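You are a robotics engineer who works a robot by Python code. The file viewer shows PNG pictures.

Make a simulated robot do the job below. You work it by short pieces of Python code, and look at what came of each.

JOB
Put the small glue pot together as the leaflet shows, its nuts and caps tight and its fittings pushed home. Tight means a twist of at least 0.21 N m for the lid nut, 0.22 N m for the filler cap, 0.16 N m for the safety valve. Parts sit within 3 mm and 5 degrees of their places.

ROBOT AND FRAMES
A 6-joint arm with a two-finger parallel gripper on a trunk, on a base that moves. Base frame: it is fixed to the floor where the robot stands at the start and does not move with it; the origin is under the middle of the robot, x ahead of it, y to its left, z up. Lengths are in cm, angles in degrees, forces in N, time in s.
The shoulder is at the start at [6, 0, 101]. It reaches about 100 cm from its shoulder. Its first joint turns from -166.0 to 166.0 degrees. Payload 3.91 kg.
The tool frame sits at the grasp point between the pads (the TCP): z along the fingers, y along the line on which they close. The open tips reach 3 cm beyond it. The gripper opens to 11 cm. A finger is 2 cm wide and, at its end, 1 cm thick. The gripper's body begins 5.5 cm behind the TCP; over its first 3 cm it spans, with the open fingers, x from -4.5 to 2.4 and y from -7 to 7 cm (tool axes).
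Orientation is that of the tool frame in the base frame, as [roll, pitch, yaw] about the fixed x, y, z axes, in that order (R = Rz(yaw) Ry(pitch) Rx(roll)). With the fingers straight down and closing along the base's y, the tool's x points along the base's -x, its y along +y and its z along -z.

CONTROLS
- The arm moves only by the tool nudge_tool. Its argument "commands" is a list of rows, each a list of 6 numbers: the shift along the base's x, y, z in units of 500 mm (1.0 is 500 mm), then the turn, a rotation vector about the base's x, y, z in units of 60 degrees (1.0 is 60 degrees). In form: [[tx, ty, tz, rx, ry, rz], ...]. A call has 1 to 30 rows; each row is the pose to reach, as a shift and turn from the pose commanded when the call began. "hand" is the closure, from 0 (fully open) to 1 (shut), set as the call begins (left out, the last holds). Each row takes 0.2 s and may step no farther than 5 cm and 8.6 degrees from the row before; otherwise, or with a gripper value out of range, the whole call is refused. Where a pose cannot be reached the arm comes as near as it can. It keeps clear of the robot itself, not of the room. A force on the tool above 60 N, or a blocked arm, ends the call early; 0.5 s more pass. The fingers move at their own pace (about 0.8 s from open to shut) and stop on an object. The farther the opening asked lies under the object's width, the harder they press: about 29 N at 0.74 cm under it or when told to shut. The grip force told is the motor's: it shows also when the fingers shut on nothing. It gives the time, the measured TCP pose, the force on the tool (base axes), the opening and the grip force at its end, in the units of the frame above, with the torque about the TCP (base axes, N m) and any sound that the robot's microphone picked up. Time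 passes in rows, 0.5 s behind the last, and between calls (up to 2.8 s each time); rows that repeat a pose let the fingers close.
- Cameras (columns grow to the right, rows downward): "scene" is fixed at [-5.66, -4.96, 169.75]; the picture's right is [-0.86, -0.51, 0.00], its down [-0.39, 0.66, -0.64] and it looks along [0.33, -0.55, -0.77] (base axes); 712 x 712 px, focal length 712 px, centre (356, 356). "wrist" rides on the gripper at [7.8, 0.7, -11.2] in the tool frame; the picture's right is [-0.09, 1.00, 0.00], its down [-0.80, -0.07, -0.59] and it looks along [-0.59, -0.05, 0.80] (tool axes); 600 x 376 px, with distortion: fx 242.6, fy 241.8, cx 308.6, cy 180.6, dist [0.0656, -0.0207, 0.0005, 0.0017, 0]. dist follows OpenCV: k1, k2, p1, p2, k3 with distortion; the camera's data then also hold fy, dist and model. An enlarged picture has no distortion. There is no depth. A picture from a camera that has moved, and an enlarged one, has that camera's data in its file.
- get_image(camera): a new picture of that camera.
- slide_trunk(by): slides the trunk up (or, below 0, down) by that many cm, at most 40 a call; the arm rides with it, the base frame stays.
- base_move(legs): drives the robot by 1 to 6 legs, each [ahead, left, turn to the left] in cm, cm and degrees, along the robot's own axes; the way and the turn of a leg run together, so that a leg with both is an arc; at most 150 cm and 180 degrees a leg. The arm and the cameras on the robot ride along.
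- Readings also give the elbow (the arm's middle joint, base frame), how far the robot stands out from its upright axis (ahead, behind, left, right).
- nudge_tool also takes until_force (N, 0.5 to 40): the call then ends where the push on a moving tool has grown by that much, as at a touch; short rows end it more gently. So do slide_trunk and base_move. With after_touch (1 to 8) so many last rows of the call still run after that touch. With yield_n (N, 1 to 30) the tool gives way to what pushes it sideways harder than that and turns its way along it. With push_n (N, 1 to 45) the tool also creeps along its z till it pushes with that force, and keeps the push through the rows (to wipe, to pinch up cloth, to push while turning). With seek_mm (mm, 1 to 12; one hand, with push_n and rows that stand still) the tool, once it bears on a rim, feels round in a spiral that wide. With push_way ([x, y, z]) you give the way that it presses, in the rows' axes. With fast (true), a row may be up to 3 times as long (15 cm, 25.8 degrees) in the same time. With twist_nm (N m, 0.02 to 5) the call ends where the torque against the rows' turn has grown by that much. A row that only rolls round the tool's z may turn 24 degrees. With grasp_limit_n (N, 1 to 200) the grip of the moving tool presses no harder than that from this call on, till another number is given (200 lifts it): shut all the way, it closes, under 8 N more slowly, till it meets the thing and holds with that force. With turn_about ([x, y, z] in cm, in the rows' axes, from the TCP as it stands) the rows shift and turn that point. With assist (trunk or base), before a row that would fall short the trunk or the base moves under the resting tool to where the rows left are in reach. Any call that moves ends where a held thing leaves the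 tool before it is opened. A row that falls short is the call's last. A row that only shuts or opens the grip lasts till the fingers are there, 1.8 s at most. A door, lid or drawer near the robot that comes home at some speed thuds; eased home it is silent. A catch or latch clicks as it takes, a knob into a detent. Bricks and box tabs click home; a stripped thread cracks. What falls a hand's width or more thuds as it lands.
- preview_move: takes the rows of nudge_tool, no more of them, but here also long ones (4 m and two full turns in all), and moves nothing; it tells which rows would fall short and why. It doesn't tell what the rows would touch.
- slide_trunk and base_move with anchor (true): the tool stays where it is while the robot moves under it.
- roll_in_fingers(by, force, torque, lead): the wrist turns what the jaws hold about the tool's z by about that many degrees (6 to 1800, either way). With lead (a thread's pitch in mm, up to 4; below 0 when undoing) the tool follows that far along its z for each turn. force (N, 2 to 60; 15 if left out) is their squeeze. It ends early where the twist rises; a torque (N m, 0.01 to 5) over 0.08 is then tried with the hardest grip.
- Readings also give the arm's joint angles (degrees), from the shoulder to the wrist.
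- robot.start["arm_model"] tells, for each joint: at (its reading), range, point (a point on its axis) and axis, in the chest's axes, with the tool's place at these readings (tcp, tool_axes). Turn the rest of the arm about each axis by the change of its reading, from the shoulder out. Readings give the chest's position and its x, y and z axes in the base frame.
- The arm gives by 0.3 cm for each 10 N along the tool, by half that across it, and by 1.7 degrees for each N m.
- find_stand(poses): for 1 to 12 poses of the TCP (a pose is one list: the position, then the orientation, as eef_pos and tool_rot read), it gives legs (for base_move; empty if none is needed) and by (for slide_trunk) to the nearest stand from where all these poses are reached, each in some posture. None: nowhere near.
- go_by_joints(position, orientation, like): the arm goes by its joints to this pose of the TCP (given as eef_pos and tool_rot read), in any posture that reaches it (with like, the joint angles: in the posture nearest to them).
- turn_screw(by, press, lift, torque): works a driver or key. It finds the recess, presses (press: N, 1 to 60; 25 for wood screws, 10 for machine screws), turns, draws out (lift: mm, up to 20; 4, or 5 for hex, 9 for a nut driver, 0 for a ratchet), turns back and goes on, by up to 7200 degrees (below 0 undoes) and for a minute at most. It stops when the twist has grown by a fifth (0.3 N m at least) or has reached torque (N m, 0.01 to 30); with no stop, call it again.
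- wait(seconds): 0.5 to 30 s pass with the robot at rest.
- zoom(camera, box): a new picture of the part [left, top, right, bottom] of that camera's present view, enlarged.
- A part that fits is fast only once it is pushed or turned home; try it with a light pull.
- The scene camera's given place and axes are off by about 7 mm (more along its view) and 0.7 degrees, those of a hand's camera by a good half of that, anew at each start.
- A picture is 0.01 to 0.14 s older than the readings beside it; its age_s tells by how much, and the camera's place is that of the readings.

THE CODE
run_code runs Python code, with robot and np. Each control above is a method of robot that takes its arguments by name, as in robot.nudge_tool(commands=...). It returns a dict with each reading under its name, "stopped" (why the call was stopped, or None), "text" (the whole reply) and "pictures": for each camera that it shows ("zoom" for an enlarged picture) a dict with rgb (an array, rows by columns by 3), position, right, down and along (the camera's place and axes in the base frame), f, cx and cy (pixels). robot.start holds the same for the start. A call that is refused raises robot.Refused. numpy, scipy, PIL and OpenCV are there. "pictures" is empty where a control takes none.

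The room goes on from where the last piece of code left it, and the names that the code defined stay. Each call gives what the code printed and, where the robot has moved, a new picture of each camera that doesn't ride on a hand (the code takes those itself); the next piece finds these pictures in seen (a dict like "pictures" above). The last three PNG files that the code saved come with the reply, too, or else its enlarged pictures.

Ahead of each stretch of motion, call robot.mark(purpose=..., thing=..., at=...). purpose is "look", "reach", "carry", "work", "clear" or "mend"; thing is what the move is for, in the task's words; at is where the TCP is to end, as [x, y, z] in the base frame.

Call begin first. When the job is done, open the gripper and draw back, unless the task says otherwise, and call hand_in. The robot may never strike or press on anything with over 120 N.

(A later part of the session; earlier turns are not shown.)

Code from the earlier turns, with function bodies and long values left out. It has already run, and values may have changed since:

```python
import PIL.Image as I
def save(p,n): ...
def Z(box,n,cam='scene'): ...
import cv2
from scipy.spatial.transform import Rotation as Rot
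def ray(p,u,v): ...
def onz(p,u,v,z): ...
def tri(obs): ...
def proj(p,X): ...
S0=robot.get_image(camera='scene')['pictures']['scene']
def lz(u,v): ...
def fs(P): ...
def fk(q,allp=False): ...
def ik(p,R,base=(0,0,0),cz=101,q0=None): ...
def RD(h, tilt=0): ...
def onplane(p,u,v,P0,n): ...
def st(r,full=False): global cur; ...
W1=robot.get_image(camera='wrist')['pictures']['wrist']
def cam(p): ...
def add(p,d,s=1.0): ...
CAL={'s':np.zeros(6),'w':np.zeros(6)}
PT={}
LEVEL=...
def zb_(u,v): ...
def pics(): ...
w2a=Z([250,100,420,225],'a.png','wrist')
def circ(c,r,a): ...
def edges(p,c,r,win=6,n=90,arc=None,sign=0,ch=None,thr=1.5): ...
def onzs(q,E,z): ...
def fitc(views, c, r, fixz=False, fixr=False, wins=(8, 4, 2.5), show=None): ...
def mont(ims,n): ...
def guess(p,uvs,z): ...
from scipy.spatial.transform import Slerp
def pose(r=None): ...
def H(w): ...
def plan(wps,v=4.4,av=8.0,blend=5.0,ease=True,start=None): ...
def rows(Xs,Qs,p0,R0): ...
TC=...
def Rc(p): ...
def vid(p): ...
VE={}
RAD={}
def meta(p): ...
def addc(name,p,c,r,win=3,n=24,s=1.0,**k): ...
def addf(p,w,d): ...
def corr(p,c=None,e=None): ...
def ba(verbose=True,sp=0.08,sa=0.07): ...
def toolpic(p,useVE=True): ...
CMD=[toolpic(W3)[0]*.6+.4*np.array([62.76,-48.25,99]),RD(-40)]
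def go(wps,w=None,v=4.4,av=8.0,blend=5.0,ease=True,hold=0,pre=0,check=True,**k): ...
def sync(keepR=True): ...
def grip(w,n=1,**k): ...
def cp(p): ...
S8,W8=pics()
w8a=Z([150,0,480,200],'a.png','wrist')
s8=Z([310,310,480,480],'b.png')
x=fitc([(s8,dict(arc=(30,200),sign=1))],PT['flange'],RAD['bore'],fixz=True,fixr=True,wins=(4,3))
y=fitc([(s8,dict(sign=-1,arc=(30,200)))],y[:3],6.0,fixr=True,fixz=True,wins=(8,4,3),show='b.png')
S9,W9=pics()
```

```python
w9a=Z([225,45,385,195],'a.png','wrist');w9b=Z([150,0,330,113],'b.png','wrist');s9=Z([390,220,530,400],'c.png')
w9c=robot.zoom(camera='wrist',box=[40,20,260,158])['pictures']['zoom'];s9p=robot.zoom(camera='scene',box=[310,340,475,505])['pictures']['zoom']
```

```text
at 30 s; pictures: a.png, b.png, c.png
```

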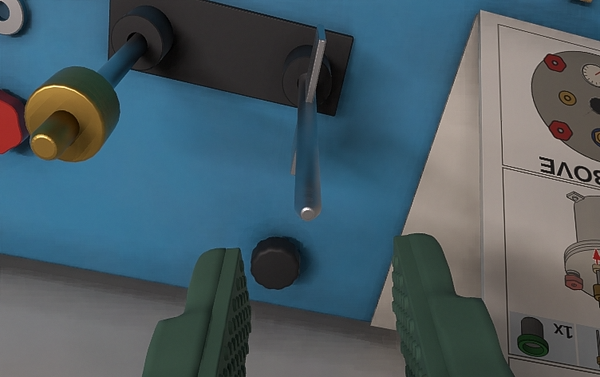

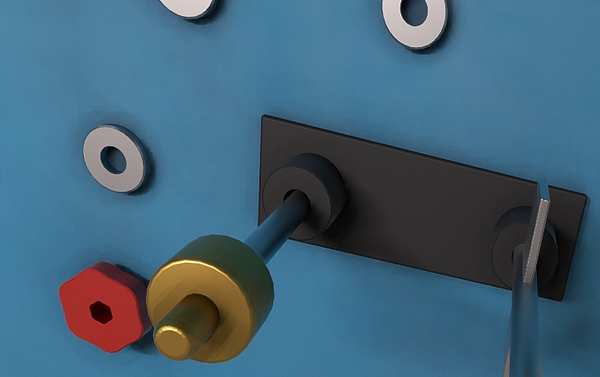

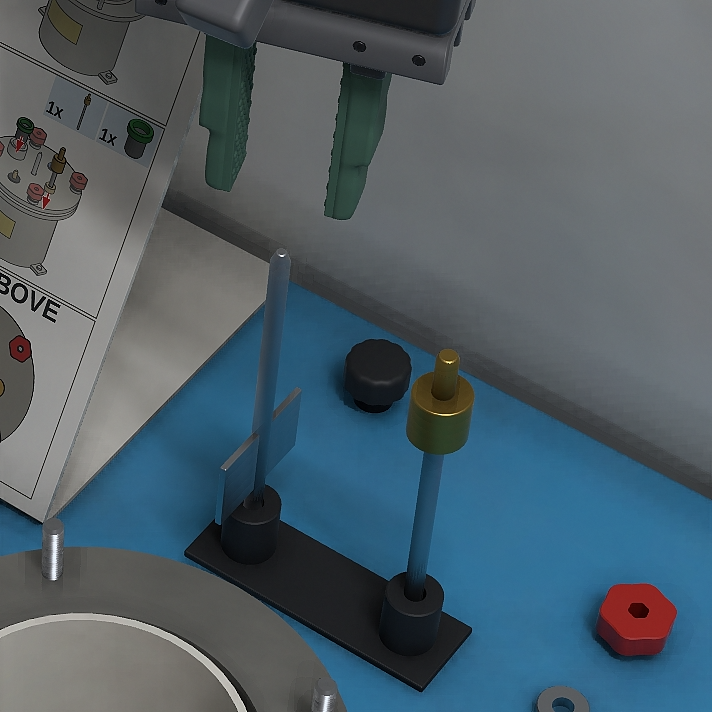

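```python
add(w9a,dict(stirtop=(308,214),knob=(275,265)),1.5);add(s9,dict(stirtop=(281.5,252),diptop=(448,356),knob=(378,358),pl1=(423,686),pl2=(186,552),pad=(224,468),diphole=(415,594),nutB=(638,610)),1.5)
add(w9b,dict(diptop=(171,343),washC=(113,158),nutB=(100,313),washD=(414,11),pl1=(263,115),pl2=(588,195),pad=(544,199),diphole=(297,203)),1.5)
LEVEL[2].append('washD');LEVEL.append(['pl1','pl2'])
addf(w9a,3.5,{(1,-1):(239,248),(1,1):(393,237)})
ba(['stirtop','diptop','knob','pl1','pl2','pad','diphole','washD','washC','nutB','flange','s_pp'])
print(toolpic(W9)[0],VE[vid(W9)])
zh=PT['diphole'][2];print('stir hole',onz(corr(s9),254,502,zh),onz(corr(w9b),523,256,zh))
print('far paddle corner',onz(corr(s9),298,390,PT['pad'][2]))
for n,uv in dict(a=(269,360),b=(263,440)).items():
    o,d=ray(corr(s9),*uv);t=(PT['stirtop'][1]-o[1])/d[1];print(o+t*d)
y=fitc([(s9p,dict(sign=-1))],[19.8,-55.7,89.32],6.0,fixr=True,fixz=True,wins=(8,4,3),show='a.png');save(w9c,'b.png')
```

```text
cal s [-0.16 -0.13 -0.04 -0.32 -0.46  0.49] [0.16 0.15 0.21 0.07 0.09 0.08] 
cal w [-0.29 -0.54  0.93  0.11  0.2  -0.1 ] [0.03 0.05 0.11 0.08 0.1  0.08] rms 0.4460687819174764
finger resid mm [[-0.1, 0.1], [0.1, 0.2], [0.0, 0.1], [-0.1, -0.2], [-0.0, 0.1], [-0.0, -0.0], [-0.1, 0.0], [-0.0, 0.0], [0.1, -0.0], [0.1, -0.2]] [0.97 0.07 2.94]
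washC [  8.16 -75.35  76.71] [0.1  0.12 0.2 ] 0
nutB [  7.15 -80.54  77.99] [0.11 0.13 0.2 ] 0
stirtop [ 23.11 -76.75  94.04] [0.07 0.13 0.18] 0
diptop [ 15.67 -75.8   93.16] [0.08 0.11 0.16] 0
s_pp [ 26.44 -50.68  91.78] [0.06 0.07 0.16] 0
knob [ 22.07 -86.77  79.41] [0.12 0.29 0.37] 0
pl1 [ 13.55 -73.59  76.46] [0.09 0.11 0.21] 0
pl2 [ 25.28 -75.11  76.46] [0.09 0.12 0.21] 0
pad [ 23.42 -74.04  84.04] [0.08 0.11 0.22] 0
diphole [ 15.19 -75.77  79.19] [0.09 0.12 0.22] 0
washD [ 18.87 -70.1   76.71] [0.09 0.1  0.2 ] 0
flange [ 19.87 -55.75  88.98] [0.06 0.07 0.16] 9.479
[ 23.4  -77.05  99.97] [-0.07 -0.04  0.04 -0.   -0.01  0.01]
stir hole [ 23.11 -76.89  79.19] [ 23.05 -76.81  79.19]
far paddle corner [ 22.72 -79.36  84.04]
[ 23.1  -76.75  88.05]
[ 22.97 -76.75  83.34]
circle [19.977, -55.8, 89.32, 5.981] n [90] med 0.04
at 30 s; pictures: a.png, b.png
```

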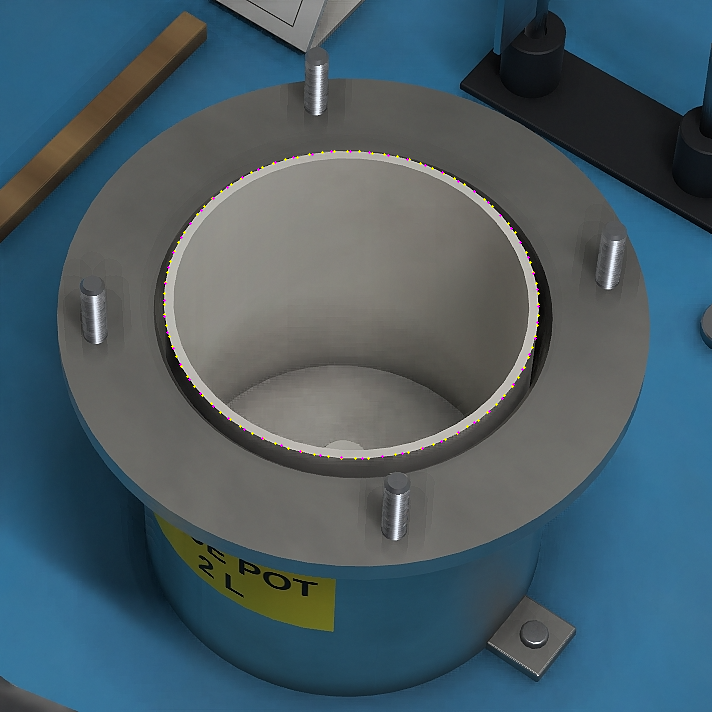

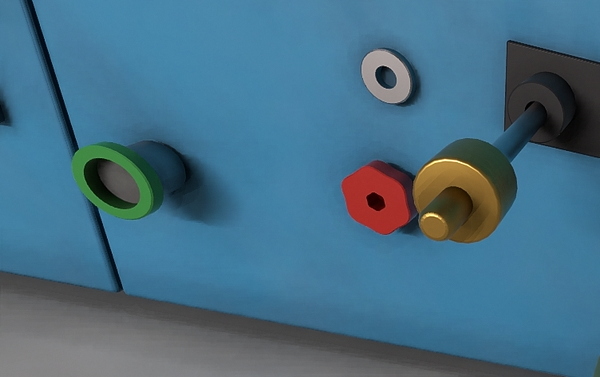

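```python
BASE=(21.53,-11.12,-25.21);CZ=101.0
Rbase=Rot.from_euler('z',BASE[2],degrees=True).as_matrix()
def fkw(q):
    p,R=fk(q);return Rbase@p+[BASE[0],BASE[1],CZ],Rbase@R
D=[([28.4,10.5,0,84.5,0,85.1,-28.4],[44.48,-48.53,115.59],[44.48,-48.53,115.59],-25.2),
([11.1,32.7,0,83.4,0.1,63.9,3.6],[62.79,-48.02,98.9],[62.76,-48.25,99],-40),
([65.7,33.4,0,100.5,0.2,46.2,5.9],[19.73,-55.45,90.56],[19.92,-55.86,90.5],-97),
(cur['joint angles'],[23.38,-77.02,100],[23.21,-77.19,100],-80)]
for q,m,pu,h in D:
    p,R=fkw(np.array(q));print(q,'fk-meas',p-m,'fk-pure',p-pu,np.degrees(Rot.from_matrix(R@RD(h).T).as_rotvec()),'q-qpure',np.array(q)-ik(pu,RD(h),BASE,CZ,q)[0])
print(cur['text'])
```

```text
[28.4, 10.5, 0, 84.5, 0, 85.1, -28.4] fk-meas [-0.04  0.22  0.02] fk-pure [-0.04  0.22  0.02] [ 0.04  0.06 -0.01] q-qpure [-0.16 -0.27  0.    0.26 -0.02  0.07  0.17]
[11.1, 32.7, 0, 83.4, 0.1, 63.9, 3.6] fk-meas [-0.07  0.08  0.19] fk-pure [-0.04  0.31  0.09] [ 0.03 -0.06  0.05] q-qpure [-0.24 -0.34  0.    0.39  0.06 -0.07  0.16]
[65.7, 33.4, 0, 100.5, 0.2, 46.2, 5.9] fk-meas [0.1  0.03 0.05] fk-pure [-0.09  0.44  0.11] [ 0.05 -0.14  0.05] q-qpure [ 0.2  -0.49  0.    0.59  0.2  -0.04 -0.39]
[62.1, 48.6, 0.0, 53.6, 0.1, 77.9, -7.3] fk-meas [0.06 0.13 0.24] fk-pure [0.23 0.3  0.24] [ 0.06 -0.09 -0.03] q-qpure [-0.19 -0.51  0.    0.54  0.1   0.03  0.2 ]
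time: 29.8
eef_pos: [23.34, -76.94, 99.98]
tool_rot: [179.8, -0.4, 99.9]
ft_force: [0.9, 0.2, -0.2]
moment: [0.0, -0.01, -0.01]
gripper_width: 3.5
grasp_force: 0.0
joint angles: [62.1, 48.6, 0.0, 53.6, 0.1, 77.9, -7.3]
elbow: [28.48, -42.49, 133.12]
joints allow a turn about the tool's z of: [180.0, -160.0]
trunk travel left (down, up): [-42.5, 11.5]
robot x, y, heading: [22.05, -11.18, -25.3]
stands out: [40.5, 28.0, 28.0, 64.2]
chest position: [21.5, -11.26, 101.06]
chest axes: [[0.9048, -0.4259, -0.0005], [0.4259, 0.9048, 0.0021], [-0.0005, -0.0021, 1.0]]
at 30 s; pictures: none, as the robot has not moved
```

```python
CMD[0]=np.array([23.17,-76.92,100.02])
HIST=[]
def meas(r=None,W=None):
    r=r or cur
    W=W or robot.get_image(camera='wrist')['pictures']['wrist']
    a=toolpic(W)[0];b=np.array(r['eef_pos']);return (a+b)/2
def go(wps,w=None,v=4.4,av=8.0,blend=5.0,ease=True,hold=0,pre=0,check=True,**k):
    Xs,Qs,p0,R0=plan(wps,v,av,blend,ease,start=CMD);rw=[[0.]*6]*pre+rows(Xs,Qs,p0,R0);rw+=[rw[-1]]*hold
    assert len(rw)<=30,len(rw)
    if check and len(rw)>3:
        t=robot.preview_move(commands=rw)['text']
        if t!='every row is in reach': raise RuntimeError(t)
    if w is not None: k['hand']=H(w)
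    r=robot.nudge_tool(commands=rw,**k);st(r);m=meas(r)
    if r['stopped'] is None and 'push_n' not in k and 'yield_n' not in k:
        CMD[:]=[Xs[-1],Qs[-1].as_matrix()]
    elif 'push_n' in k or 'yield_n' in k:
        print(r['text'].split('\n')[-1]);CMD[:]=[np.r_[Xs[-1][:2],m[2]],Qs[-1].as_matrix()]
    else:
        # the commanded pose lies on the path, as far as the tool got
        X=np.vstack([p0,Xs]);Q=Rot.concatenate([Rot.from_matrix(R0),Qs]);s=np.linspace(0,len(X)-1,(len(X)-1)*100+1)
        XX=np.stack([np.interp(s,np.arange(len(X)),X[:,i]) for i in range(3)],1);QQ=Slerp(np.arange(len(X)),Q)(s)
        j=(np.linalg.norm(XX-m,axis=1)+0.1*np.degrees((QQ*Rot.from_matrix(pose(r)[1]).inv()).magnitude())).argmin();CMD[:]=[XX[j],QQ[j].as_matrix()]
    da=np.degrees(Rot.from_matrix(pose(r)[1]@CMD[1].T).as_rotvec())
    HIST.append((p0,R0,Xs,Qs,CMD[0].copy(),CMD[1].copy(),m,r['joint angles'],r['ft_force'],r['stopped']))
    print('   cmd',CMD[0],'meas',m,'err',m-CMD[0],da)
    return r
go([[23.42,-76.85,97.5],[23.30,-76.8,93.5]],v=2.5,blend=0.5)
def wz(box,n=None):
    p=robot.zoom(camera='wrist',box=box)['pictures']['zoom']
    if n: save(p,n)
    return p
def sz(box,n=None):
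    p=robot.zoom(camera='scene',box=box)['pictures']['zoom']
    if n: save(p,n)
    return p
def tcam(p):
    # the same picture with the camera placed in the tool frame (mount error applied)
    q=meta(p);q.update(TC);q['rgb']=p['rgb'];return corr(q,CAL['w'],np.zeros(6))
def axis(p,n,zs=(-3,-2,-1,0,1,2,3,4,5,6,8,10,14),xy=(0,0),extra=None):
    im=p['rgb'].copy();q=tcam(p)
    for z in zs:
        u,v=proj(q,[xy[0],xy[1],z])[0];cv2.drawMarker(im,(int(round(u-.5)),int(round(v-.5))),(255,255,0),cv2.MARKER_CROSS,7,1);cv2.putText(im,str(z),(int(u)+25,int(v)+4),0,.35,(255,255,0))
    if n: I.fromarray(im).save(n)
    return im
w10=wz([210,70,410,230]);axis(w10,'a.png')
```

```text
t 31.2 pos [23.42, -76.92, 93.43] rot [179.8, -0.3, 99.8] F [-0.8, -0.6, 0.7] M [0.0, 0.03, -0.01] w 3.5 g 0.1 stop None
   cmd [ 23.3 -76.8  93.5] meas [ 23.37 -76.96  93.4 ] err [ 0.07 -0.16 -0.1 ] [ 0.33 -0.15 -0.2 ]
at 31 s; pictures: scene, a.png
```

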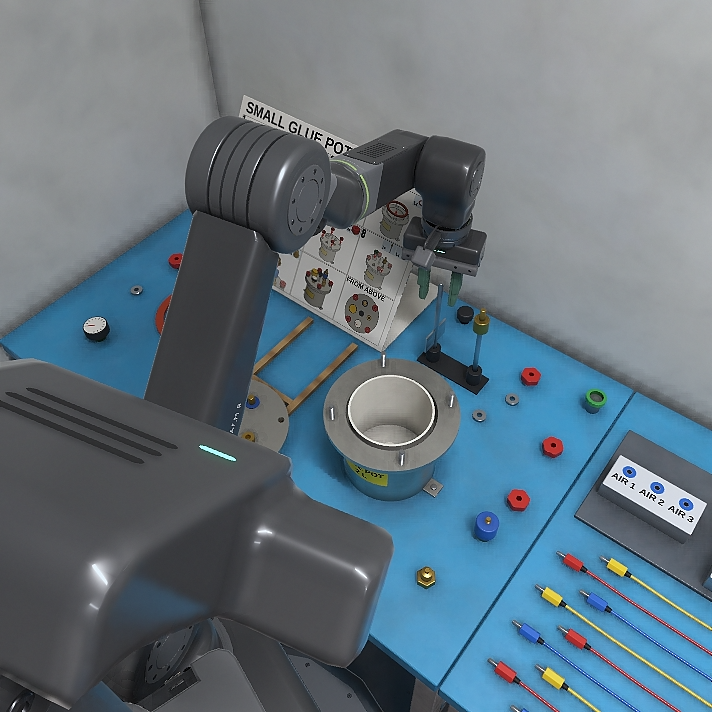

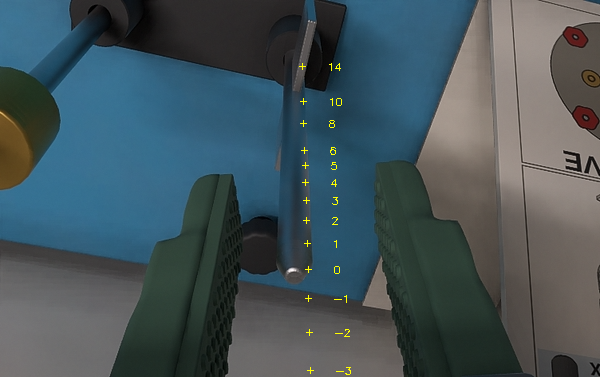

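```python
def intool(p,u,v,z): return onz(tcam(p),u,v,z)
t=intool(w10,294,274.5,93.4-94.04);print(t,CMD[1]@t)
d=CMD[1]@t;d[2]=0
go([CMD[0]+d*[0.9,0.8,0]])
w10=wz([210,70,410,230]);axis(w10,'a.png')
```

```text
[ 0.38 -0.28 -0.64] [-0.34  0.33  0.64]
t 31.8 pos [23.07, -76.67, 93.41] rot [179.8, -0.3, 99.8] F [-0.6, -0.4, 0.0] M [-0.01, -0.01, 0.03] w 3.5 g 0.0 stop None
   cmd [ 22.99 -76.54  93.5 ] meas [ 23.04 -76.77  93.44] err [ 0.04 -0.23 -0.06] [ 0.33 -0.15 -0.2 ]
at 32 s; pictures: scene, a.png
```

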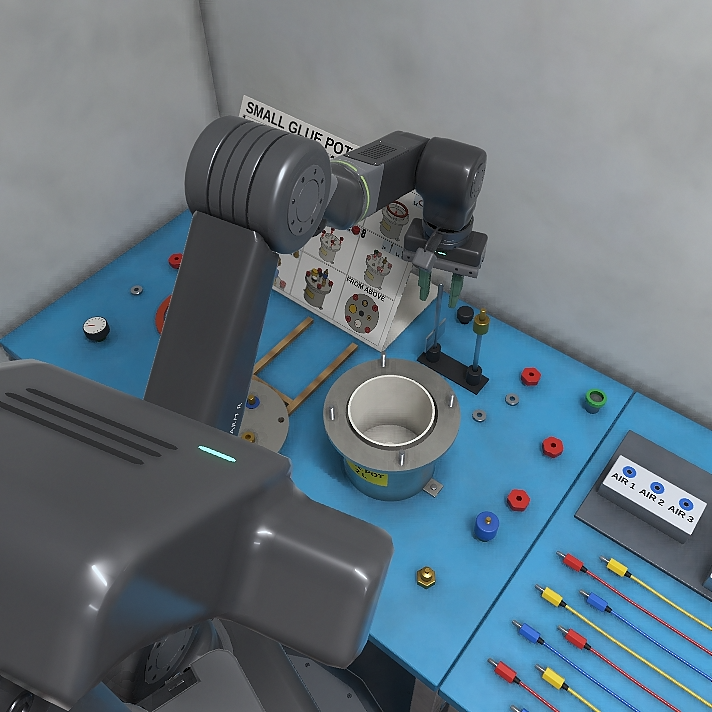

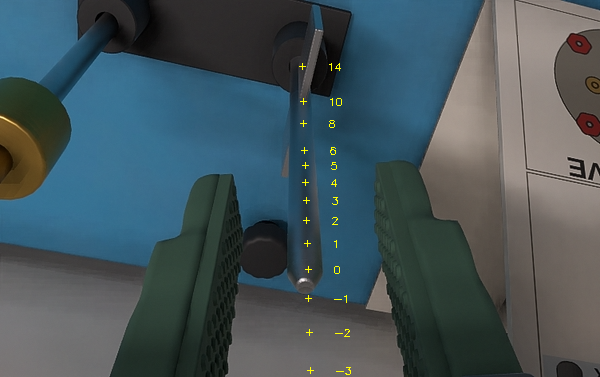

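```python
grip(0)
w11=wz([210,30,410,230]);a=axis(w11,None)
robot.mark(purpose='carry',thing='stirrer',at=[19.98,-55.8,94])
go([CMD[0]+[0,0,5]],v=1.6)
w12=wz([210,30,410,230]);mont([a,axis(w12,None)],'a.png');s12=sz([390,220,530,400],'b.png')
```

```text
t 32.5 pos [23.09, -76.65, 93.42] rot [179.9, -0.3, 99.8] F [-0.7, -1.0, 0.0] M [0.0, 0.03, 0.0] w 0.75 g 29.7 stop None
t 34.0 pos [22.99, -76.49, 98.35] rot [179.8, -0.3, 99.8] F [0.6, 0.1, -0.6] M [0.03, 0.02, 0.01] w 0.75 g 28.9 stop None
   cmd [ 22.99 -76.54  98.5 ] meas [ 23.   -76.57  98.32] err [ 0.01 -0.03 -0.18] [ 0.33 -0.15 -0.2 ]
at 34 s; pictures: scene, a.png, b.png
```

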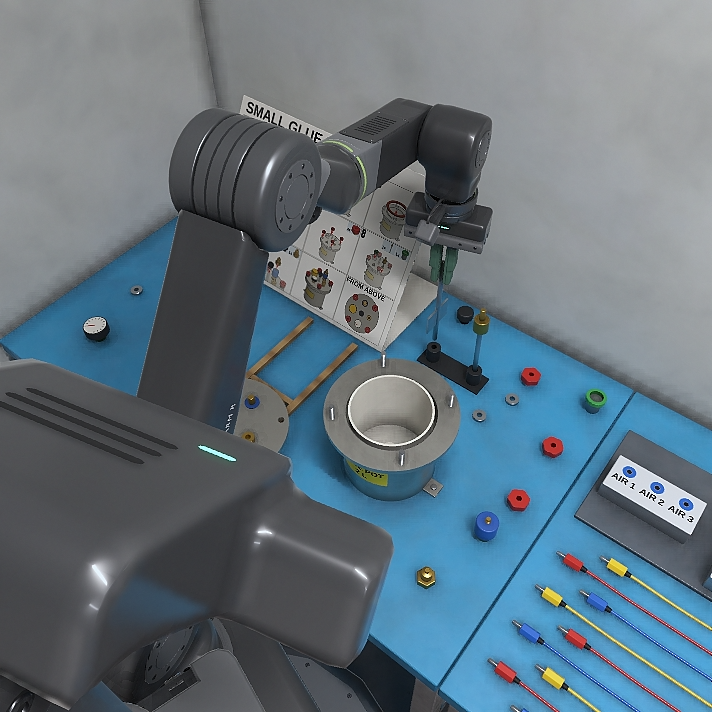

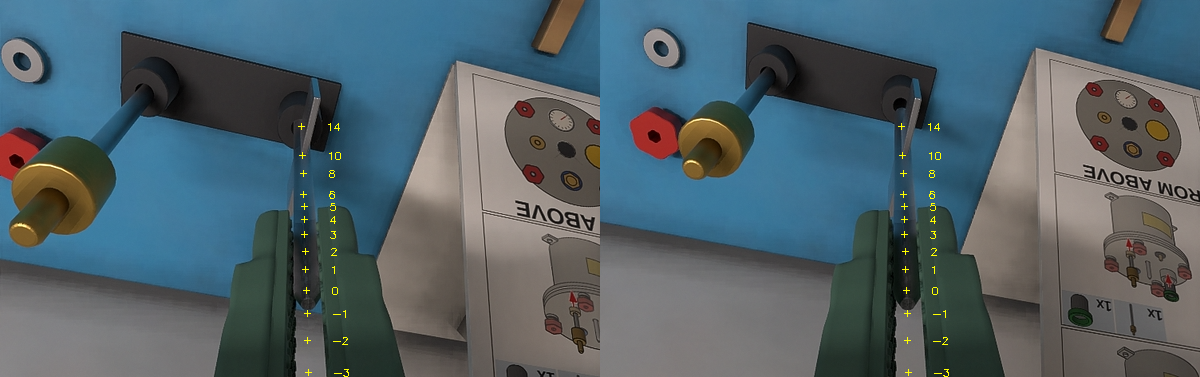

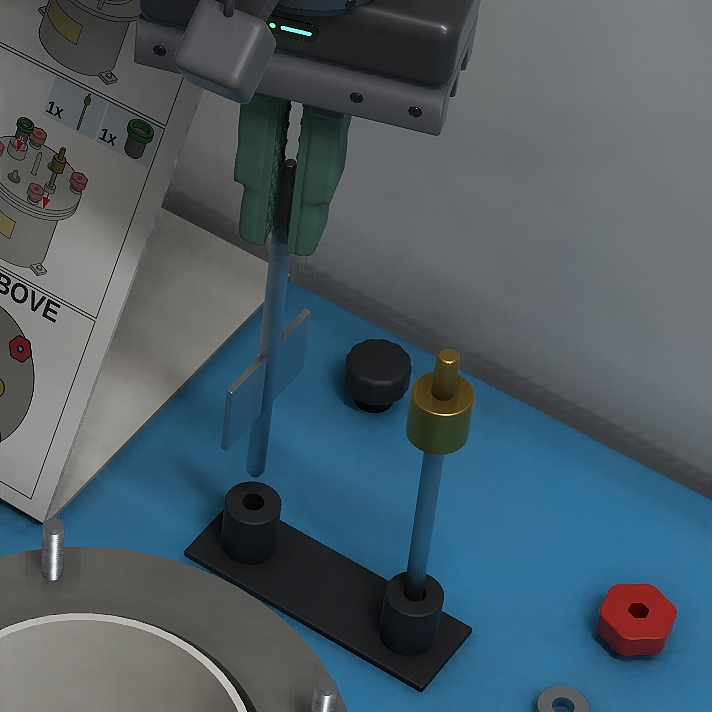

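```python
w12b=wz([270,60,350,120],'a.png')
m=meas();o,d=ray(corr(s12),256,474)
for zz in (80.5,81,81.5,82): print(onz(corr(s12),256,474,zz)-m)
go([(CMD[0]+[0,0,13.5],RD(-70)),([20.5,-60,112.5],RD(-15)),([19.95,-55.8,109],RD(5)),([19.95,-55.8,98.5],RD(10))],blend=[5,3,2],v=4)
w13=wz([270,45,350,105],'b.png');s13=sz([310,290,480,480],'c.png')
```

```text
[  0.31  -0.7  -17.82]
[  0.14  -0.29 -17.32]
[ -0.02   0.11 -16.82]
[ -0.18   0.52 -16.32]
t 38.0 pos [20.17, -55.63, 98.21] rot [179.7, 0.2, -170.1] F [0.2, 0.5, -1.8] M [0.0, -0.02, -0.01] w 0.75 g 29.0 stop None
   cmd [ 19.95 -55.8   98.5 ] meas [ 20.05 -55.77  98.24] err [ 0.1   0.03 -0.26] [ 0.33 -0.15 -0.1 ]
at 38 s; pictures: scene, a.png, b.png, c.png
```

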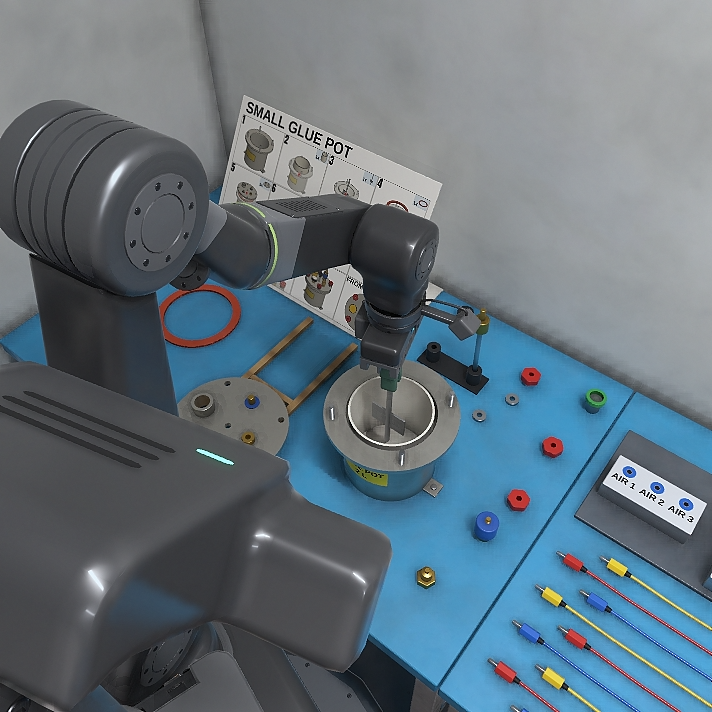

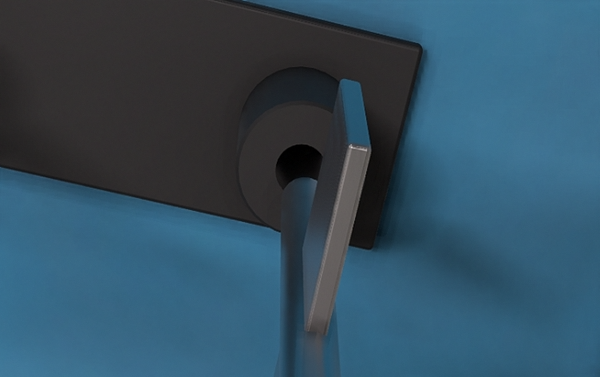

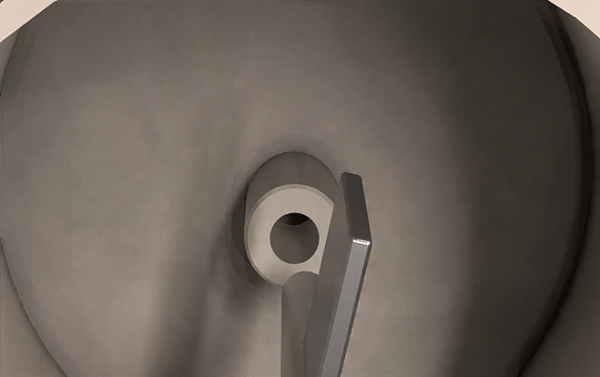

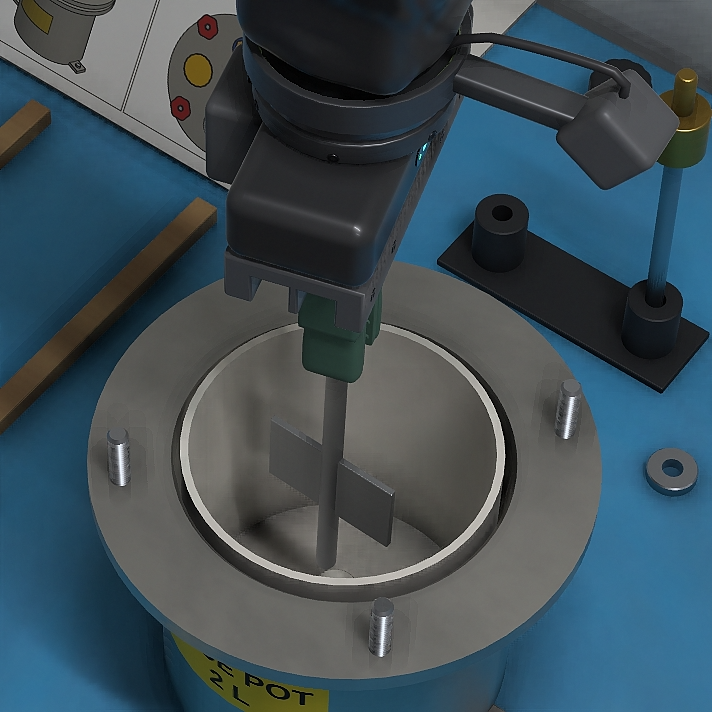

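```python
q=corr(w13);qs=corr(s13)
print('socket',onz(q,294.5,238,79.65),np.linalg.norm(onz(q,294.5,238,79.65)-onz(q,270,238,79.65)),PT['socket'][2]-PT['liner'][2]+89.38)
for z in (81.3,81.7,82.1): print('tip',onz(q,300,290,z),onz(qs,326,562,z))
print(tri([(q,362,241),(qs,393,493)]),tri([(q,351,175),(qs,389,543)]))
print('far',onz(qs,272,419,88.9))
print(toolpic(w13)[0])
```

```text
socket [ 19.78 -56.02  79.65] 0.43266792905980994 79.66143441112678
tip [ 20.18 -55.9   81.3 ] [ 20.42 -55.72  81.3 ]
tip [ 20.06 -55.91  81.7 ] [ 20.3  -55.49  81.7 ]
tip [ 19.95 -55.93  82.1 ] [ 20.19 -55.26  82.1 ]
(array([ 17.54, -55.45,  88.47]), [0.10554203342616705, 0.10554203342617675]) (array([ 17.55, -55.46,  85.11]), [0.11104584531109062, 0.11104584531108908])
far [ 22.99 -55.87  88.9 ]
[ 19.94 -55.9   98.27]
at 38 s; pictures: none, as the robot has not moved
```

```python
go([CMD[0]+[-0.25,-0.10,-1.3]],v=1.2)
w14=wz([270,45,350,105],'b.png');q=corr(w14)
```

```text
t 38.9 pos [19.77, -55.95, 96.97] rot [179.6, 0.2, -170.1] F [-0.2, 0.1, 0.0] M [0.03, 0.0, -0.01] w 0.75 g 29.2 stop None
   cmd [ 19.7 -55.9  97.2] meas [ 19.7  -56.03  96.95] err [ 0.   -0.13 -0.25] [ 0.43 -0.13 -0.1 ]
at 39 s; pictures: scene, b.png
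```

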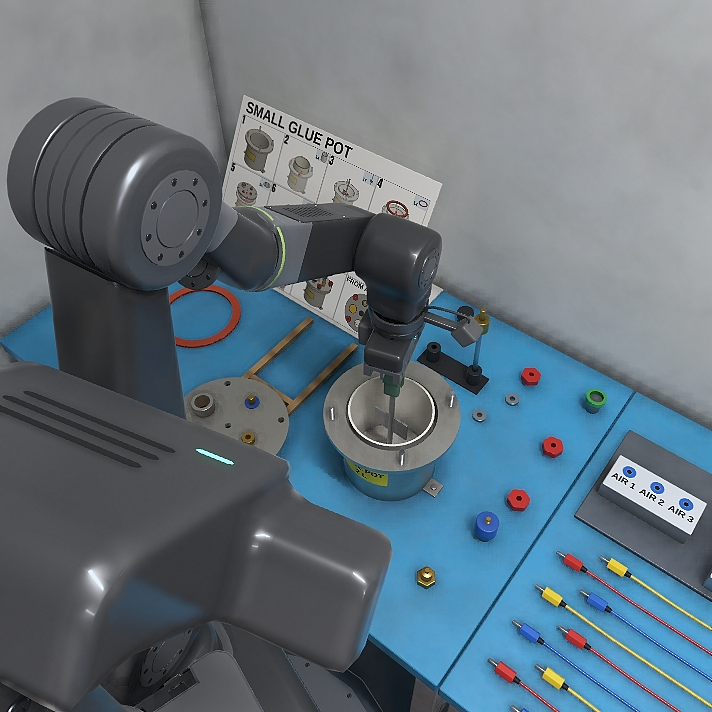

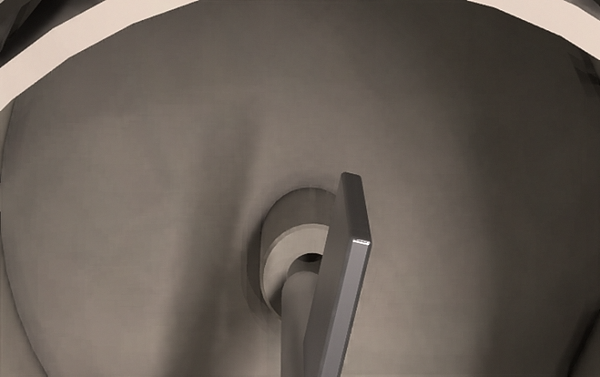

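```python
go([CMD[0]+[-0.02,0.12,-0.2],CMD[0]+[-0.02,0.12,-3.8]],v=0.6,blend=0.1,ease=False,until_force=5)
w15=wz([270,45,350,105],'b.png')
```

```text
t 41.0 pos [19.66, -55.7, 94.08] rot [179.8, 0.1, -170.2] F [-0.4, -0.1, -1.6] M [-0.07, 0.01, -0.03] w 0.75 g 29.0 stop stopped in row 7: the force on the tool changed by as much as was asked; the commanded pose now lies on the row's line, as far along as the tool got
   cmd [ 19.68 -55.78  93.97] meas [ 19.61 -55.75  93.97] err [-0.07  0.03 -0.  ] [ 0.21 -0.06 -0.2 ]
at 41 s; pictures: scene, b.png
```

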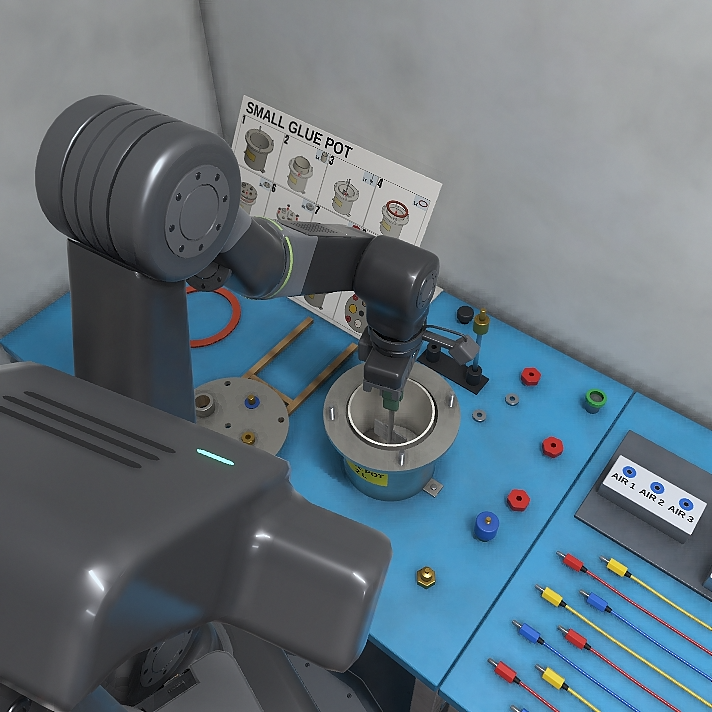

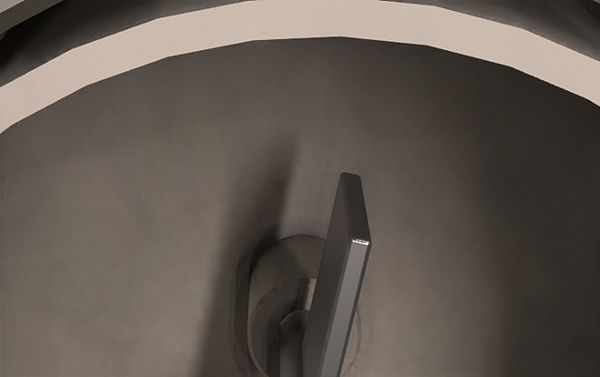

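```python
robot.mark(purpose='clear',thing='stirrer',at=[19.7,-55.8,100])
grip(2.6)
c,r=guess(w2a,[(76,205),(170,125),(263,205),(170,282)],76.8);print(c,r)
robot.mark(purpose='reach',thing='gasket',at=[c[0],c[1],79.4])
go([(CMD[0]+[0,0,7.5],RD(8)),([45,-61,101],RD(-20)),([c[0],c[1],88],RD(-40))],blend=[2.5,10])
S16,W16=pics();save(W16,'a.png');w16=wz([190,10,430,160],'b.png');s16=sz([310,320,475,505],'c.png')
```

```text
t 41.8 pos [19.77, -55.6, 93.94] rot [179.7, 0.2, -170.2] F [0.0, 0.2, 1.0] M [0.0, 0.0, 0.03] w 2.62 g 0.0 stop None
[ 63.8  -64.63  76.8 ] 7.4773228598614505
t 45.4 pos [64.07, -64.67, 87.8] rot [-179.9, 0.0, 140.1] F [0.1, 0.0, 0.0] M [-0.02, -0.06, -0.02] w 2.62 g 0.1 stop None
   cmd [ 63.8  -64.63  88.  ] meas [ 64.03 -64.77  87.83] err [ 0.23 -0.14 -0.17] [-0.08  0.06  0.1 ]
at 45 s; pictures: scene, a.png, b.png, c.png
```

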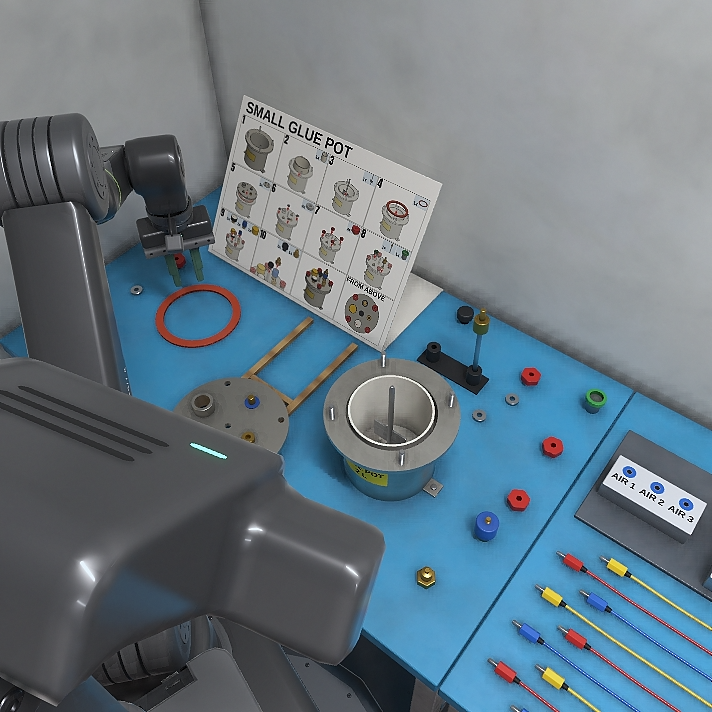

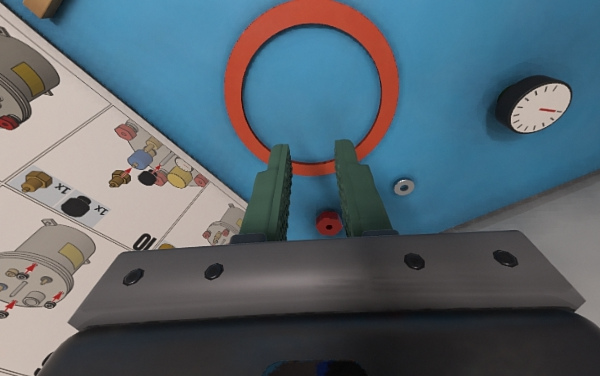

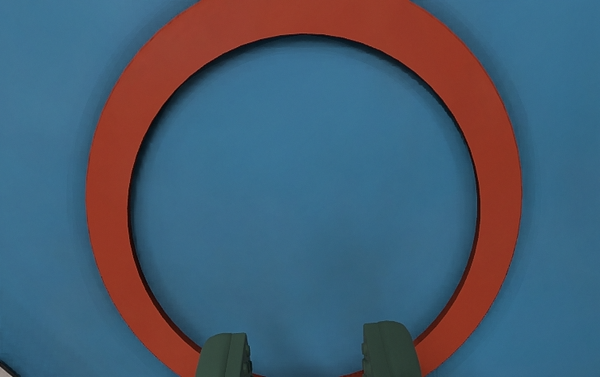

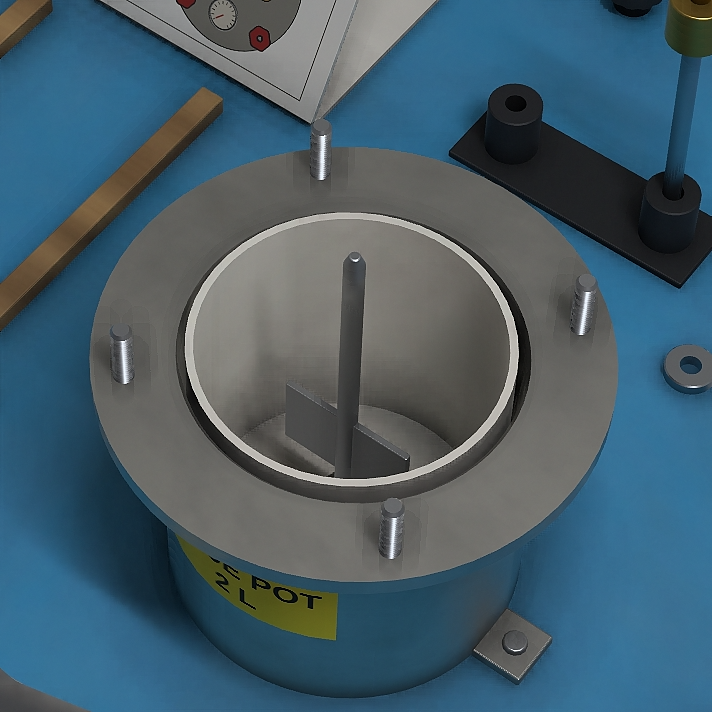

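```python
w16=wz([170,0,460,182]);s16g=sz([110,240,260,390],'b.png');w16b=wz([300,150,440,238],'c.png');w16c=wz([470,55,600,137])
red=[1,0,-1]
Go=fitc([(w16,dict(sign=-1,ch=[1,0,0])),(s16g,dict(sign=-1,ch=[1,0,0]))],[63.8,-64.63,76.8],7.5,wins=(12,5,3))
Gi=fitc([(w16,dict(sign=1,ch=[1,0,0])),(s16g,dict(sign=1,ch=[1,0,0]))],Go[:3],6.15,wins=(8,4,3),show='a.png')
print('stirrer top',onz(corr(s16),354.5,256,94.6))
```

```text
circle [63.954, -64.775, 76.491, 7.576] n [77, 90] med 0.34
circle [63.957, -64.772, 76.558, 6.157] n [80, 90] med 0.23
stirrer top [ 19.99 -55.74  94.6 ]
at 45 s; pictures: b.png, c.png, a.png
```

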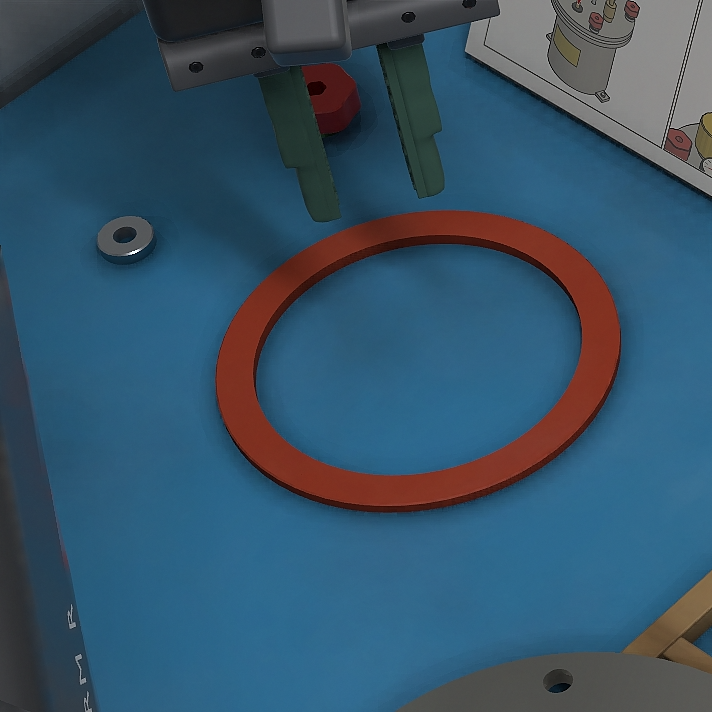

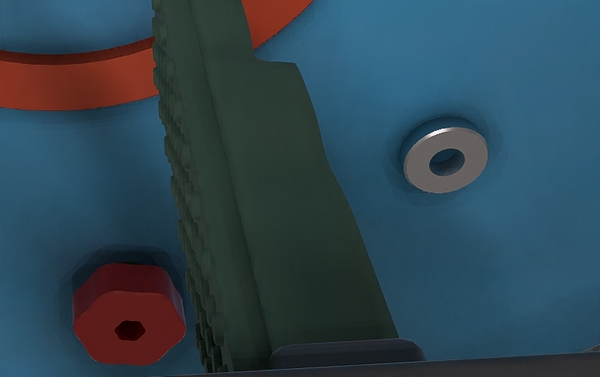

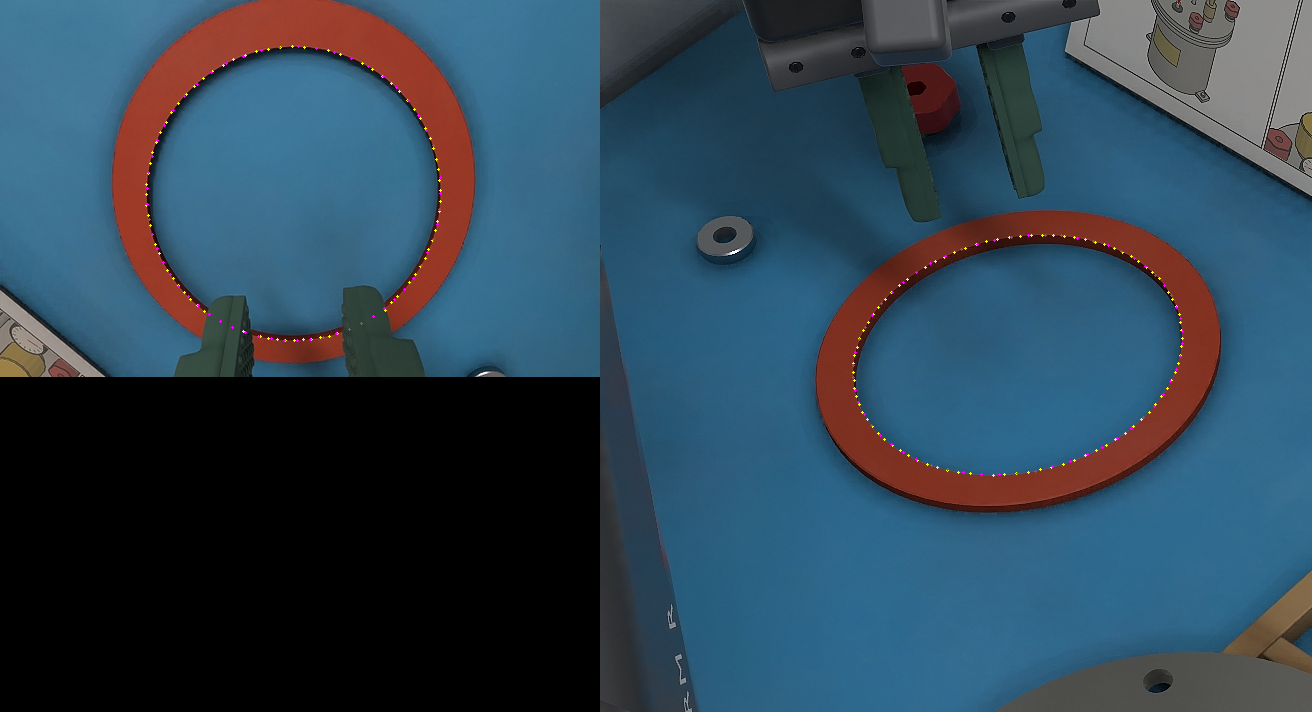

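```python
add(w16b,dict(washA=(447,162),nutA=(130,330)));add(s16g,dict(washA=(124.5,235),nutA=(316,89),lh_pm=(558,680)))
for p in (w16,s16g,w2a): 
    x=fitc([(p,dict(sign=1,ch=[1,0,0]))],Gi[:3],Gi[3],fixz=True,wins=(8,4,3));addc('gasket',p,x[:3],x[3],sign=1,ch=[1,0,0])
ba(['gasket','washA','nutA','lc','flange'])
print(toolpic(W16)[0])
g=PT['gasket'];ey=RD(-40)[:,1];T=g+ey*6.81;print(T)
e=HIST[-1][6]-CMD[0]
robot.mark(purpose='reach',thing='gasket',at=[T[0],T[1],79.3])
go([[T[0]-0.12,T[1]-0.02,82.5],[T[0]-0.12,T[1]-0.02,80.3]],v=3,blend=1.5)
w17=wz([190,70,430,220]);axis(w17,'a.png')
```

```text
circle [63.949, -64.781, 76.558, 6.155] n [80] med 0.18
circle [63.964, -64.767, 76.558, 6.157] n [90] med 0.01
circle [63.966, -64.739, 76.558, 6.153] n [90] med 0.03
cal s [-0.15 -0.14 -0.04 -0.32 -0.46  0.5 ] [0.14 0.14 0.19 0.06 0.07 0.07] 
cal w [-0.29 -0.54  0.93  0.12  0.19 -0.09] [0.03 0.05 0.11 0.07 0.09 0.07] rms 0.43790416233166907
finger resid mm [[-0.1, 0.1], [0.1, 0.2], [0.0, 0.1], [-0.1, -0.2], [-0.0, 0.1], [-0.0, -0.0], [-0.1, 0.0], [-0.0, 0.0], [0.1, -0.0], [0.1, -0.2]] [0.97 0.07 2.94]
lc [ 44.08 -47.6   77.89] [0.06 0.06 0.16] 0
washA [ 77.67 -63.83  76.68] [0.12 0.09 0.16] 0
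nutA [ 75.45 -73.08  77.97] [0.13 0.12 0.18] 0
flange [ 19.87 -55.75  88.97] [0.06 0.07 0.15] 9.479
gasket [ 63.96 -64.76  76.56] [0.08 0.08 0.15] 6.157
[ 64.   -64.85  87.86]
[ 68.33 -59.55  76.56]
t 47.5 pos [68.27, -59.62, 80.29] rot [-179.9, -0.1, 140.1] F [0.4, -0.1, -0.5] M [-0.01, -0.01, 0.02] w 2.62 g 0.1 stop None
   cmd [ 68.21 -59.57  80.3 ] meas [ 68.23 -59.7   80.26] err [ 0.01 -0.13 -0.04] [-0.01  0.14  0.1 ]
at 48 s; pictures: scene, a.png
```

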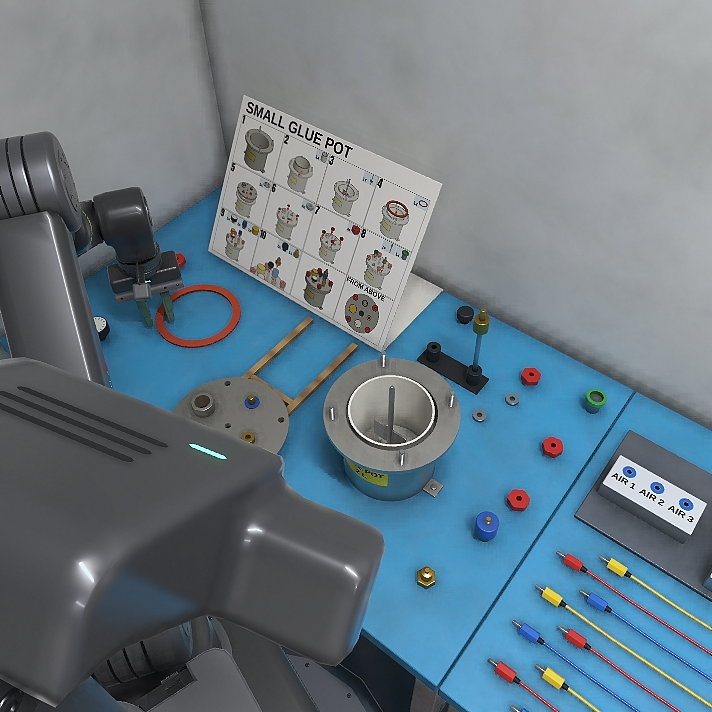

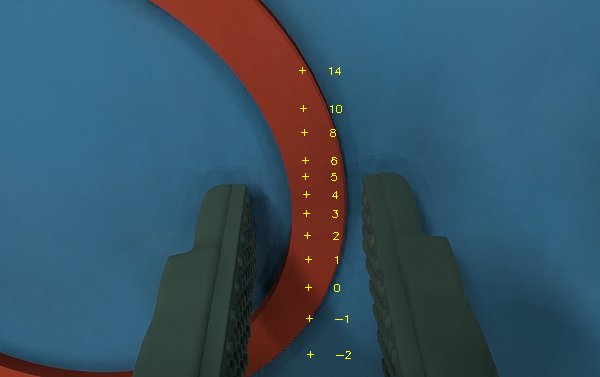

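```python
d=CMD[1][:,1]*0.24
go([CMD[0]+d+[0,0,-0.5],CMD[0]+d+[0,0,-1.6]],v=0.35,blend=0.1,ease=False,until_force=3)
print(cur['text'].split('\n')[-1])
```

```text
t 49.3 pos [68.37, -59.24, 79.05] rot [-179.9, -0.1, 140.1] F [-0.6, -0.3, 0.8] M [0.01, 0.04, -0.03] w 2.62 g 0.1 stop stopped in row 5: the force on the tool changed by as much as was asked; the commanded pose now lies on the row's line, as far along as the tool got
   cmd [ 68.37 -59.38  79.05] meas [ 68.3  -59.29  79.05] err [-0.06  0.09 -0.  ] [-0.01  0.14  0.1 ]
stopped in row 5: the force on the tool changed by as much as was asked; the commanded pose now lies on the row's line, as far along as the tool got
at 49 s; pictures: scene
```

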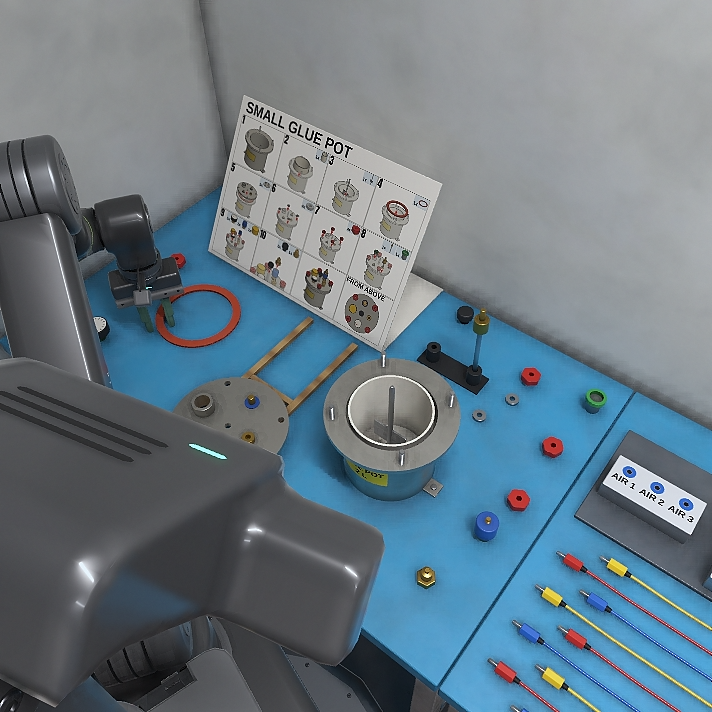

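```python
ZT=76.08
grip(0)
w18=wz([40,0,440,251]);
robot.mark(purpose='carry',thing='gasket',at=[26.6,-56.6,92.4])
go([CMD[0]+[0,0,5]],v=2)
w19=wz([40,0,440,251]);mont([w18,w19],'a.png');s19=sz([110,240,260,390],'b.png')
```

```text
t 50.0 pos [68.36, -59.25, 79.06] rot [180.0, -0.2, 140.1] F [-0.1, 0.6, -0.6] M [0.0, 0.03, 0.0] w 1.24 g 28.9 stop None
t 51.6 pos [68.47, -59.38, 84.0] rot [180.0, -0.2, 140.1] F [0.9, 0.5, -0.2] M [0.03, 0.02, 0.0] w 1.23 g 28.7 stop None
   cmd [ 68.37 -59.38  84.05] meas [ 68.46 -59.39  83.94] err [ 0.09 -0.01 -0.11] [0.13 0.15 0.1 ]
at 52 s; pictures: scene, a.png, b.png
```

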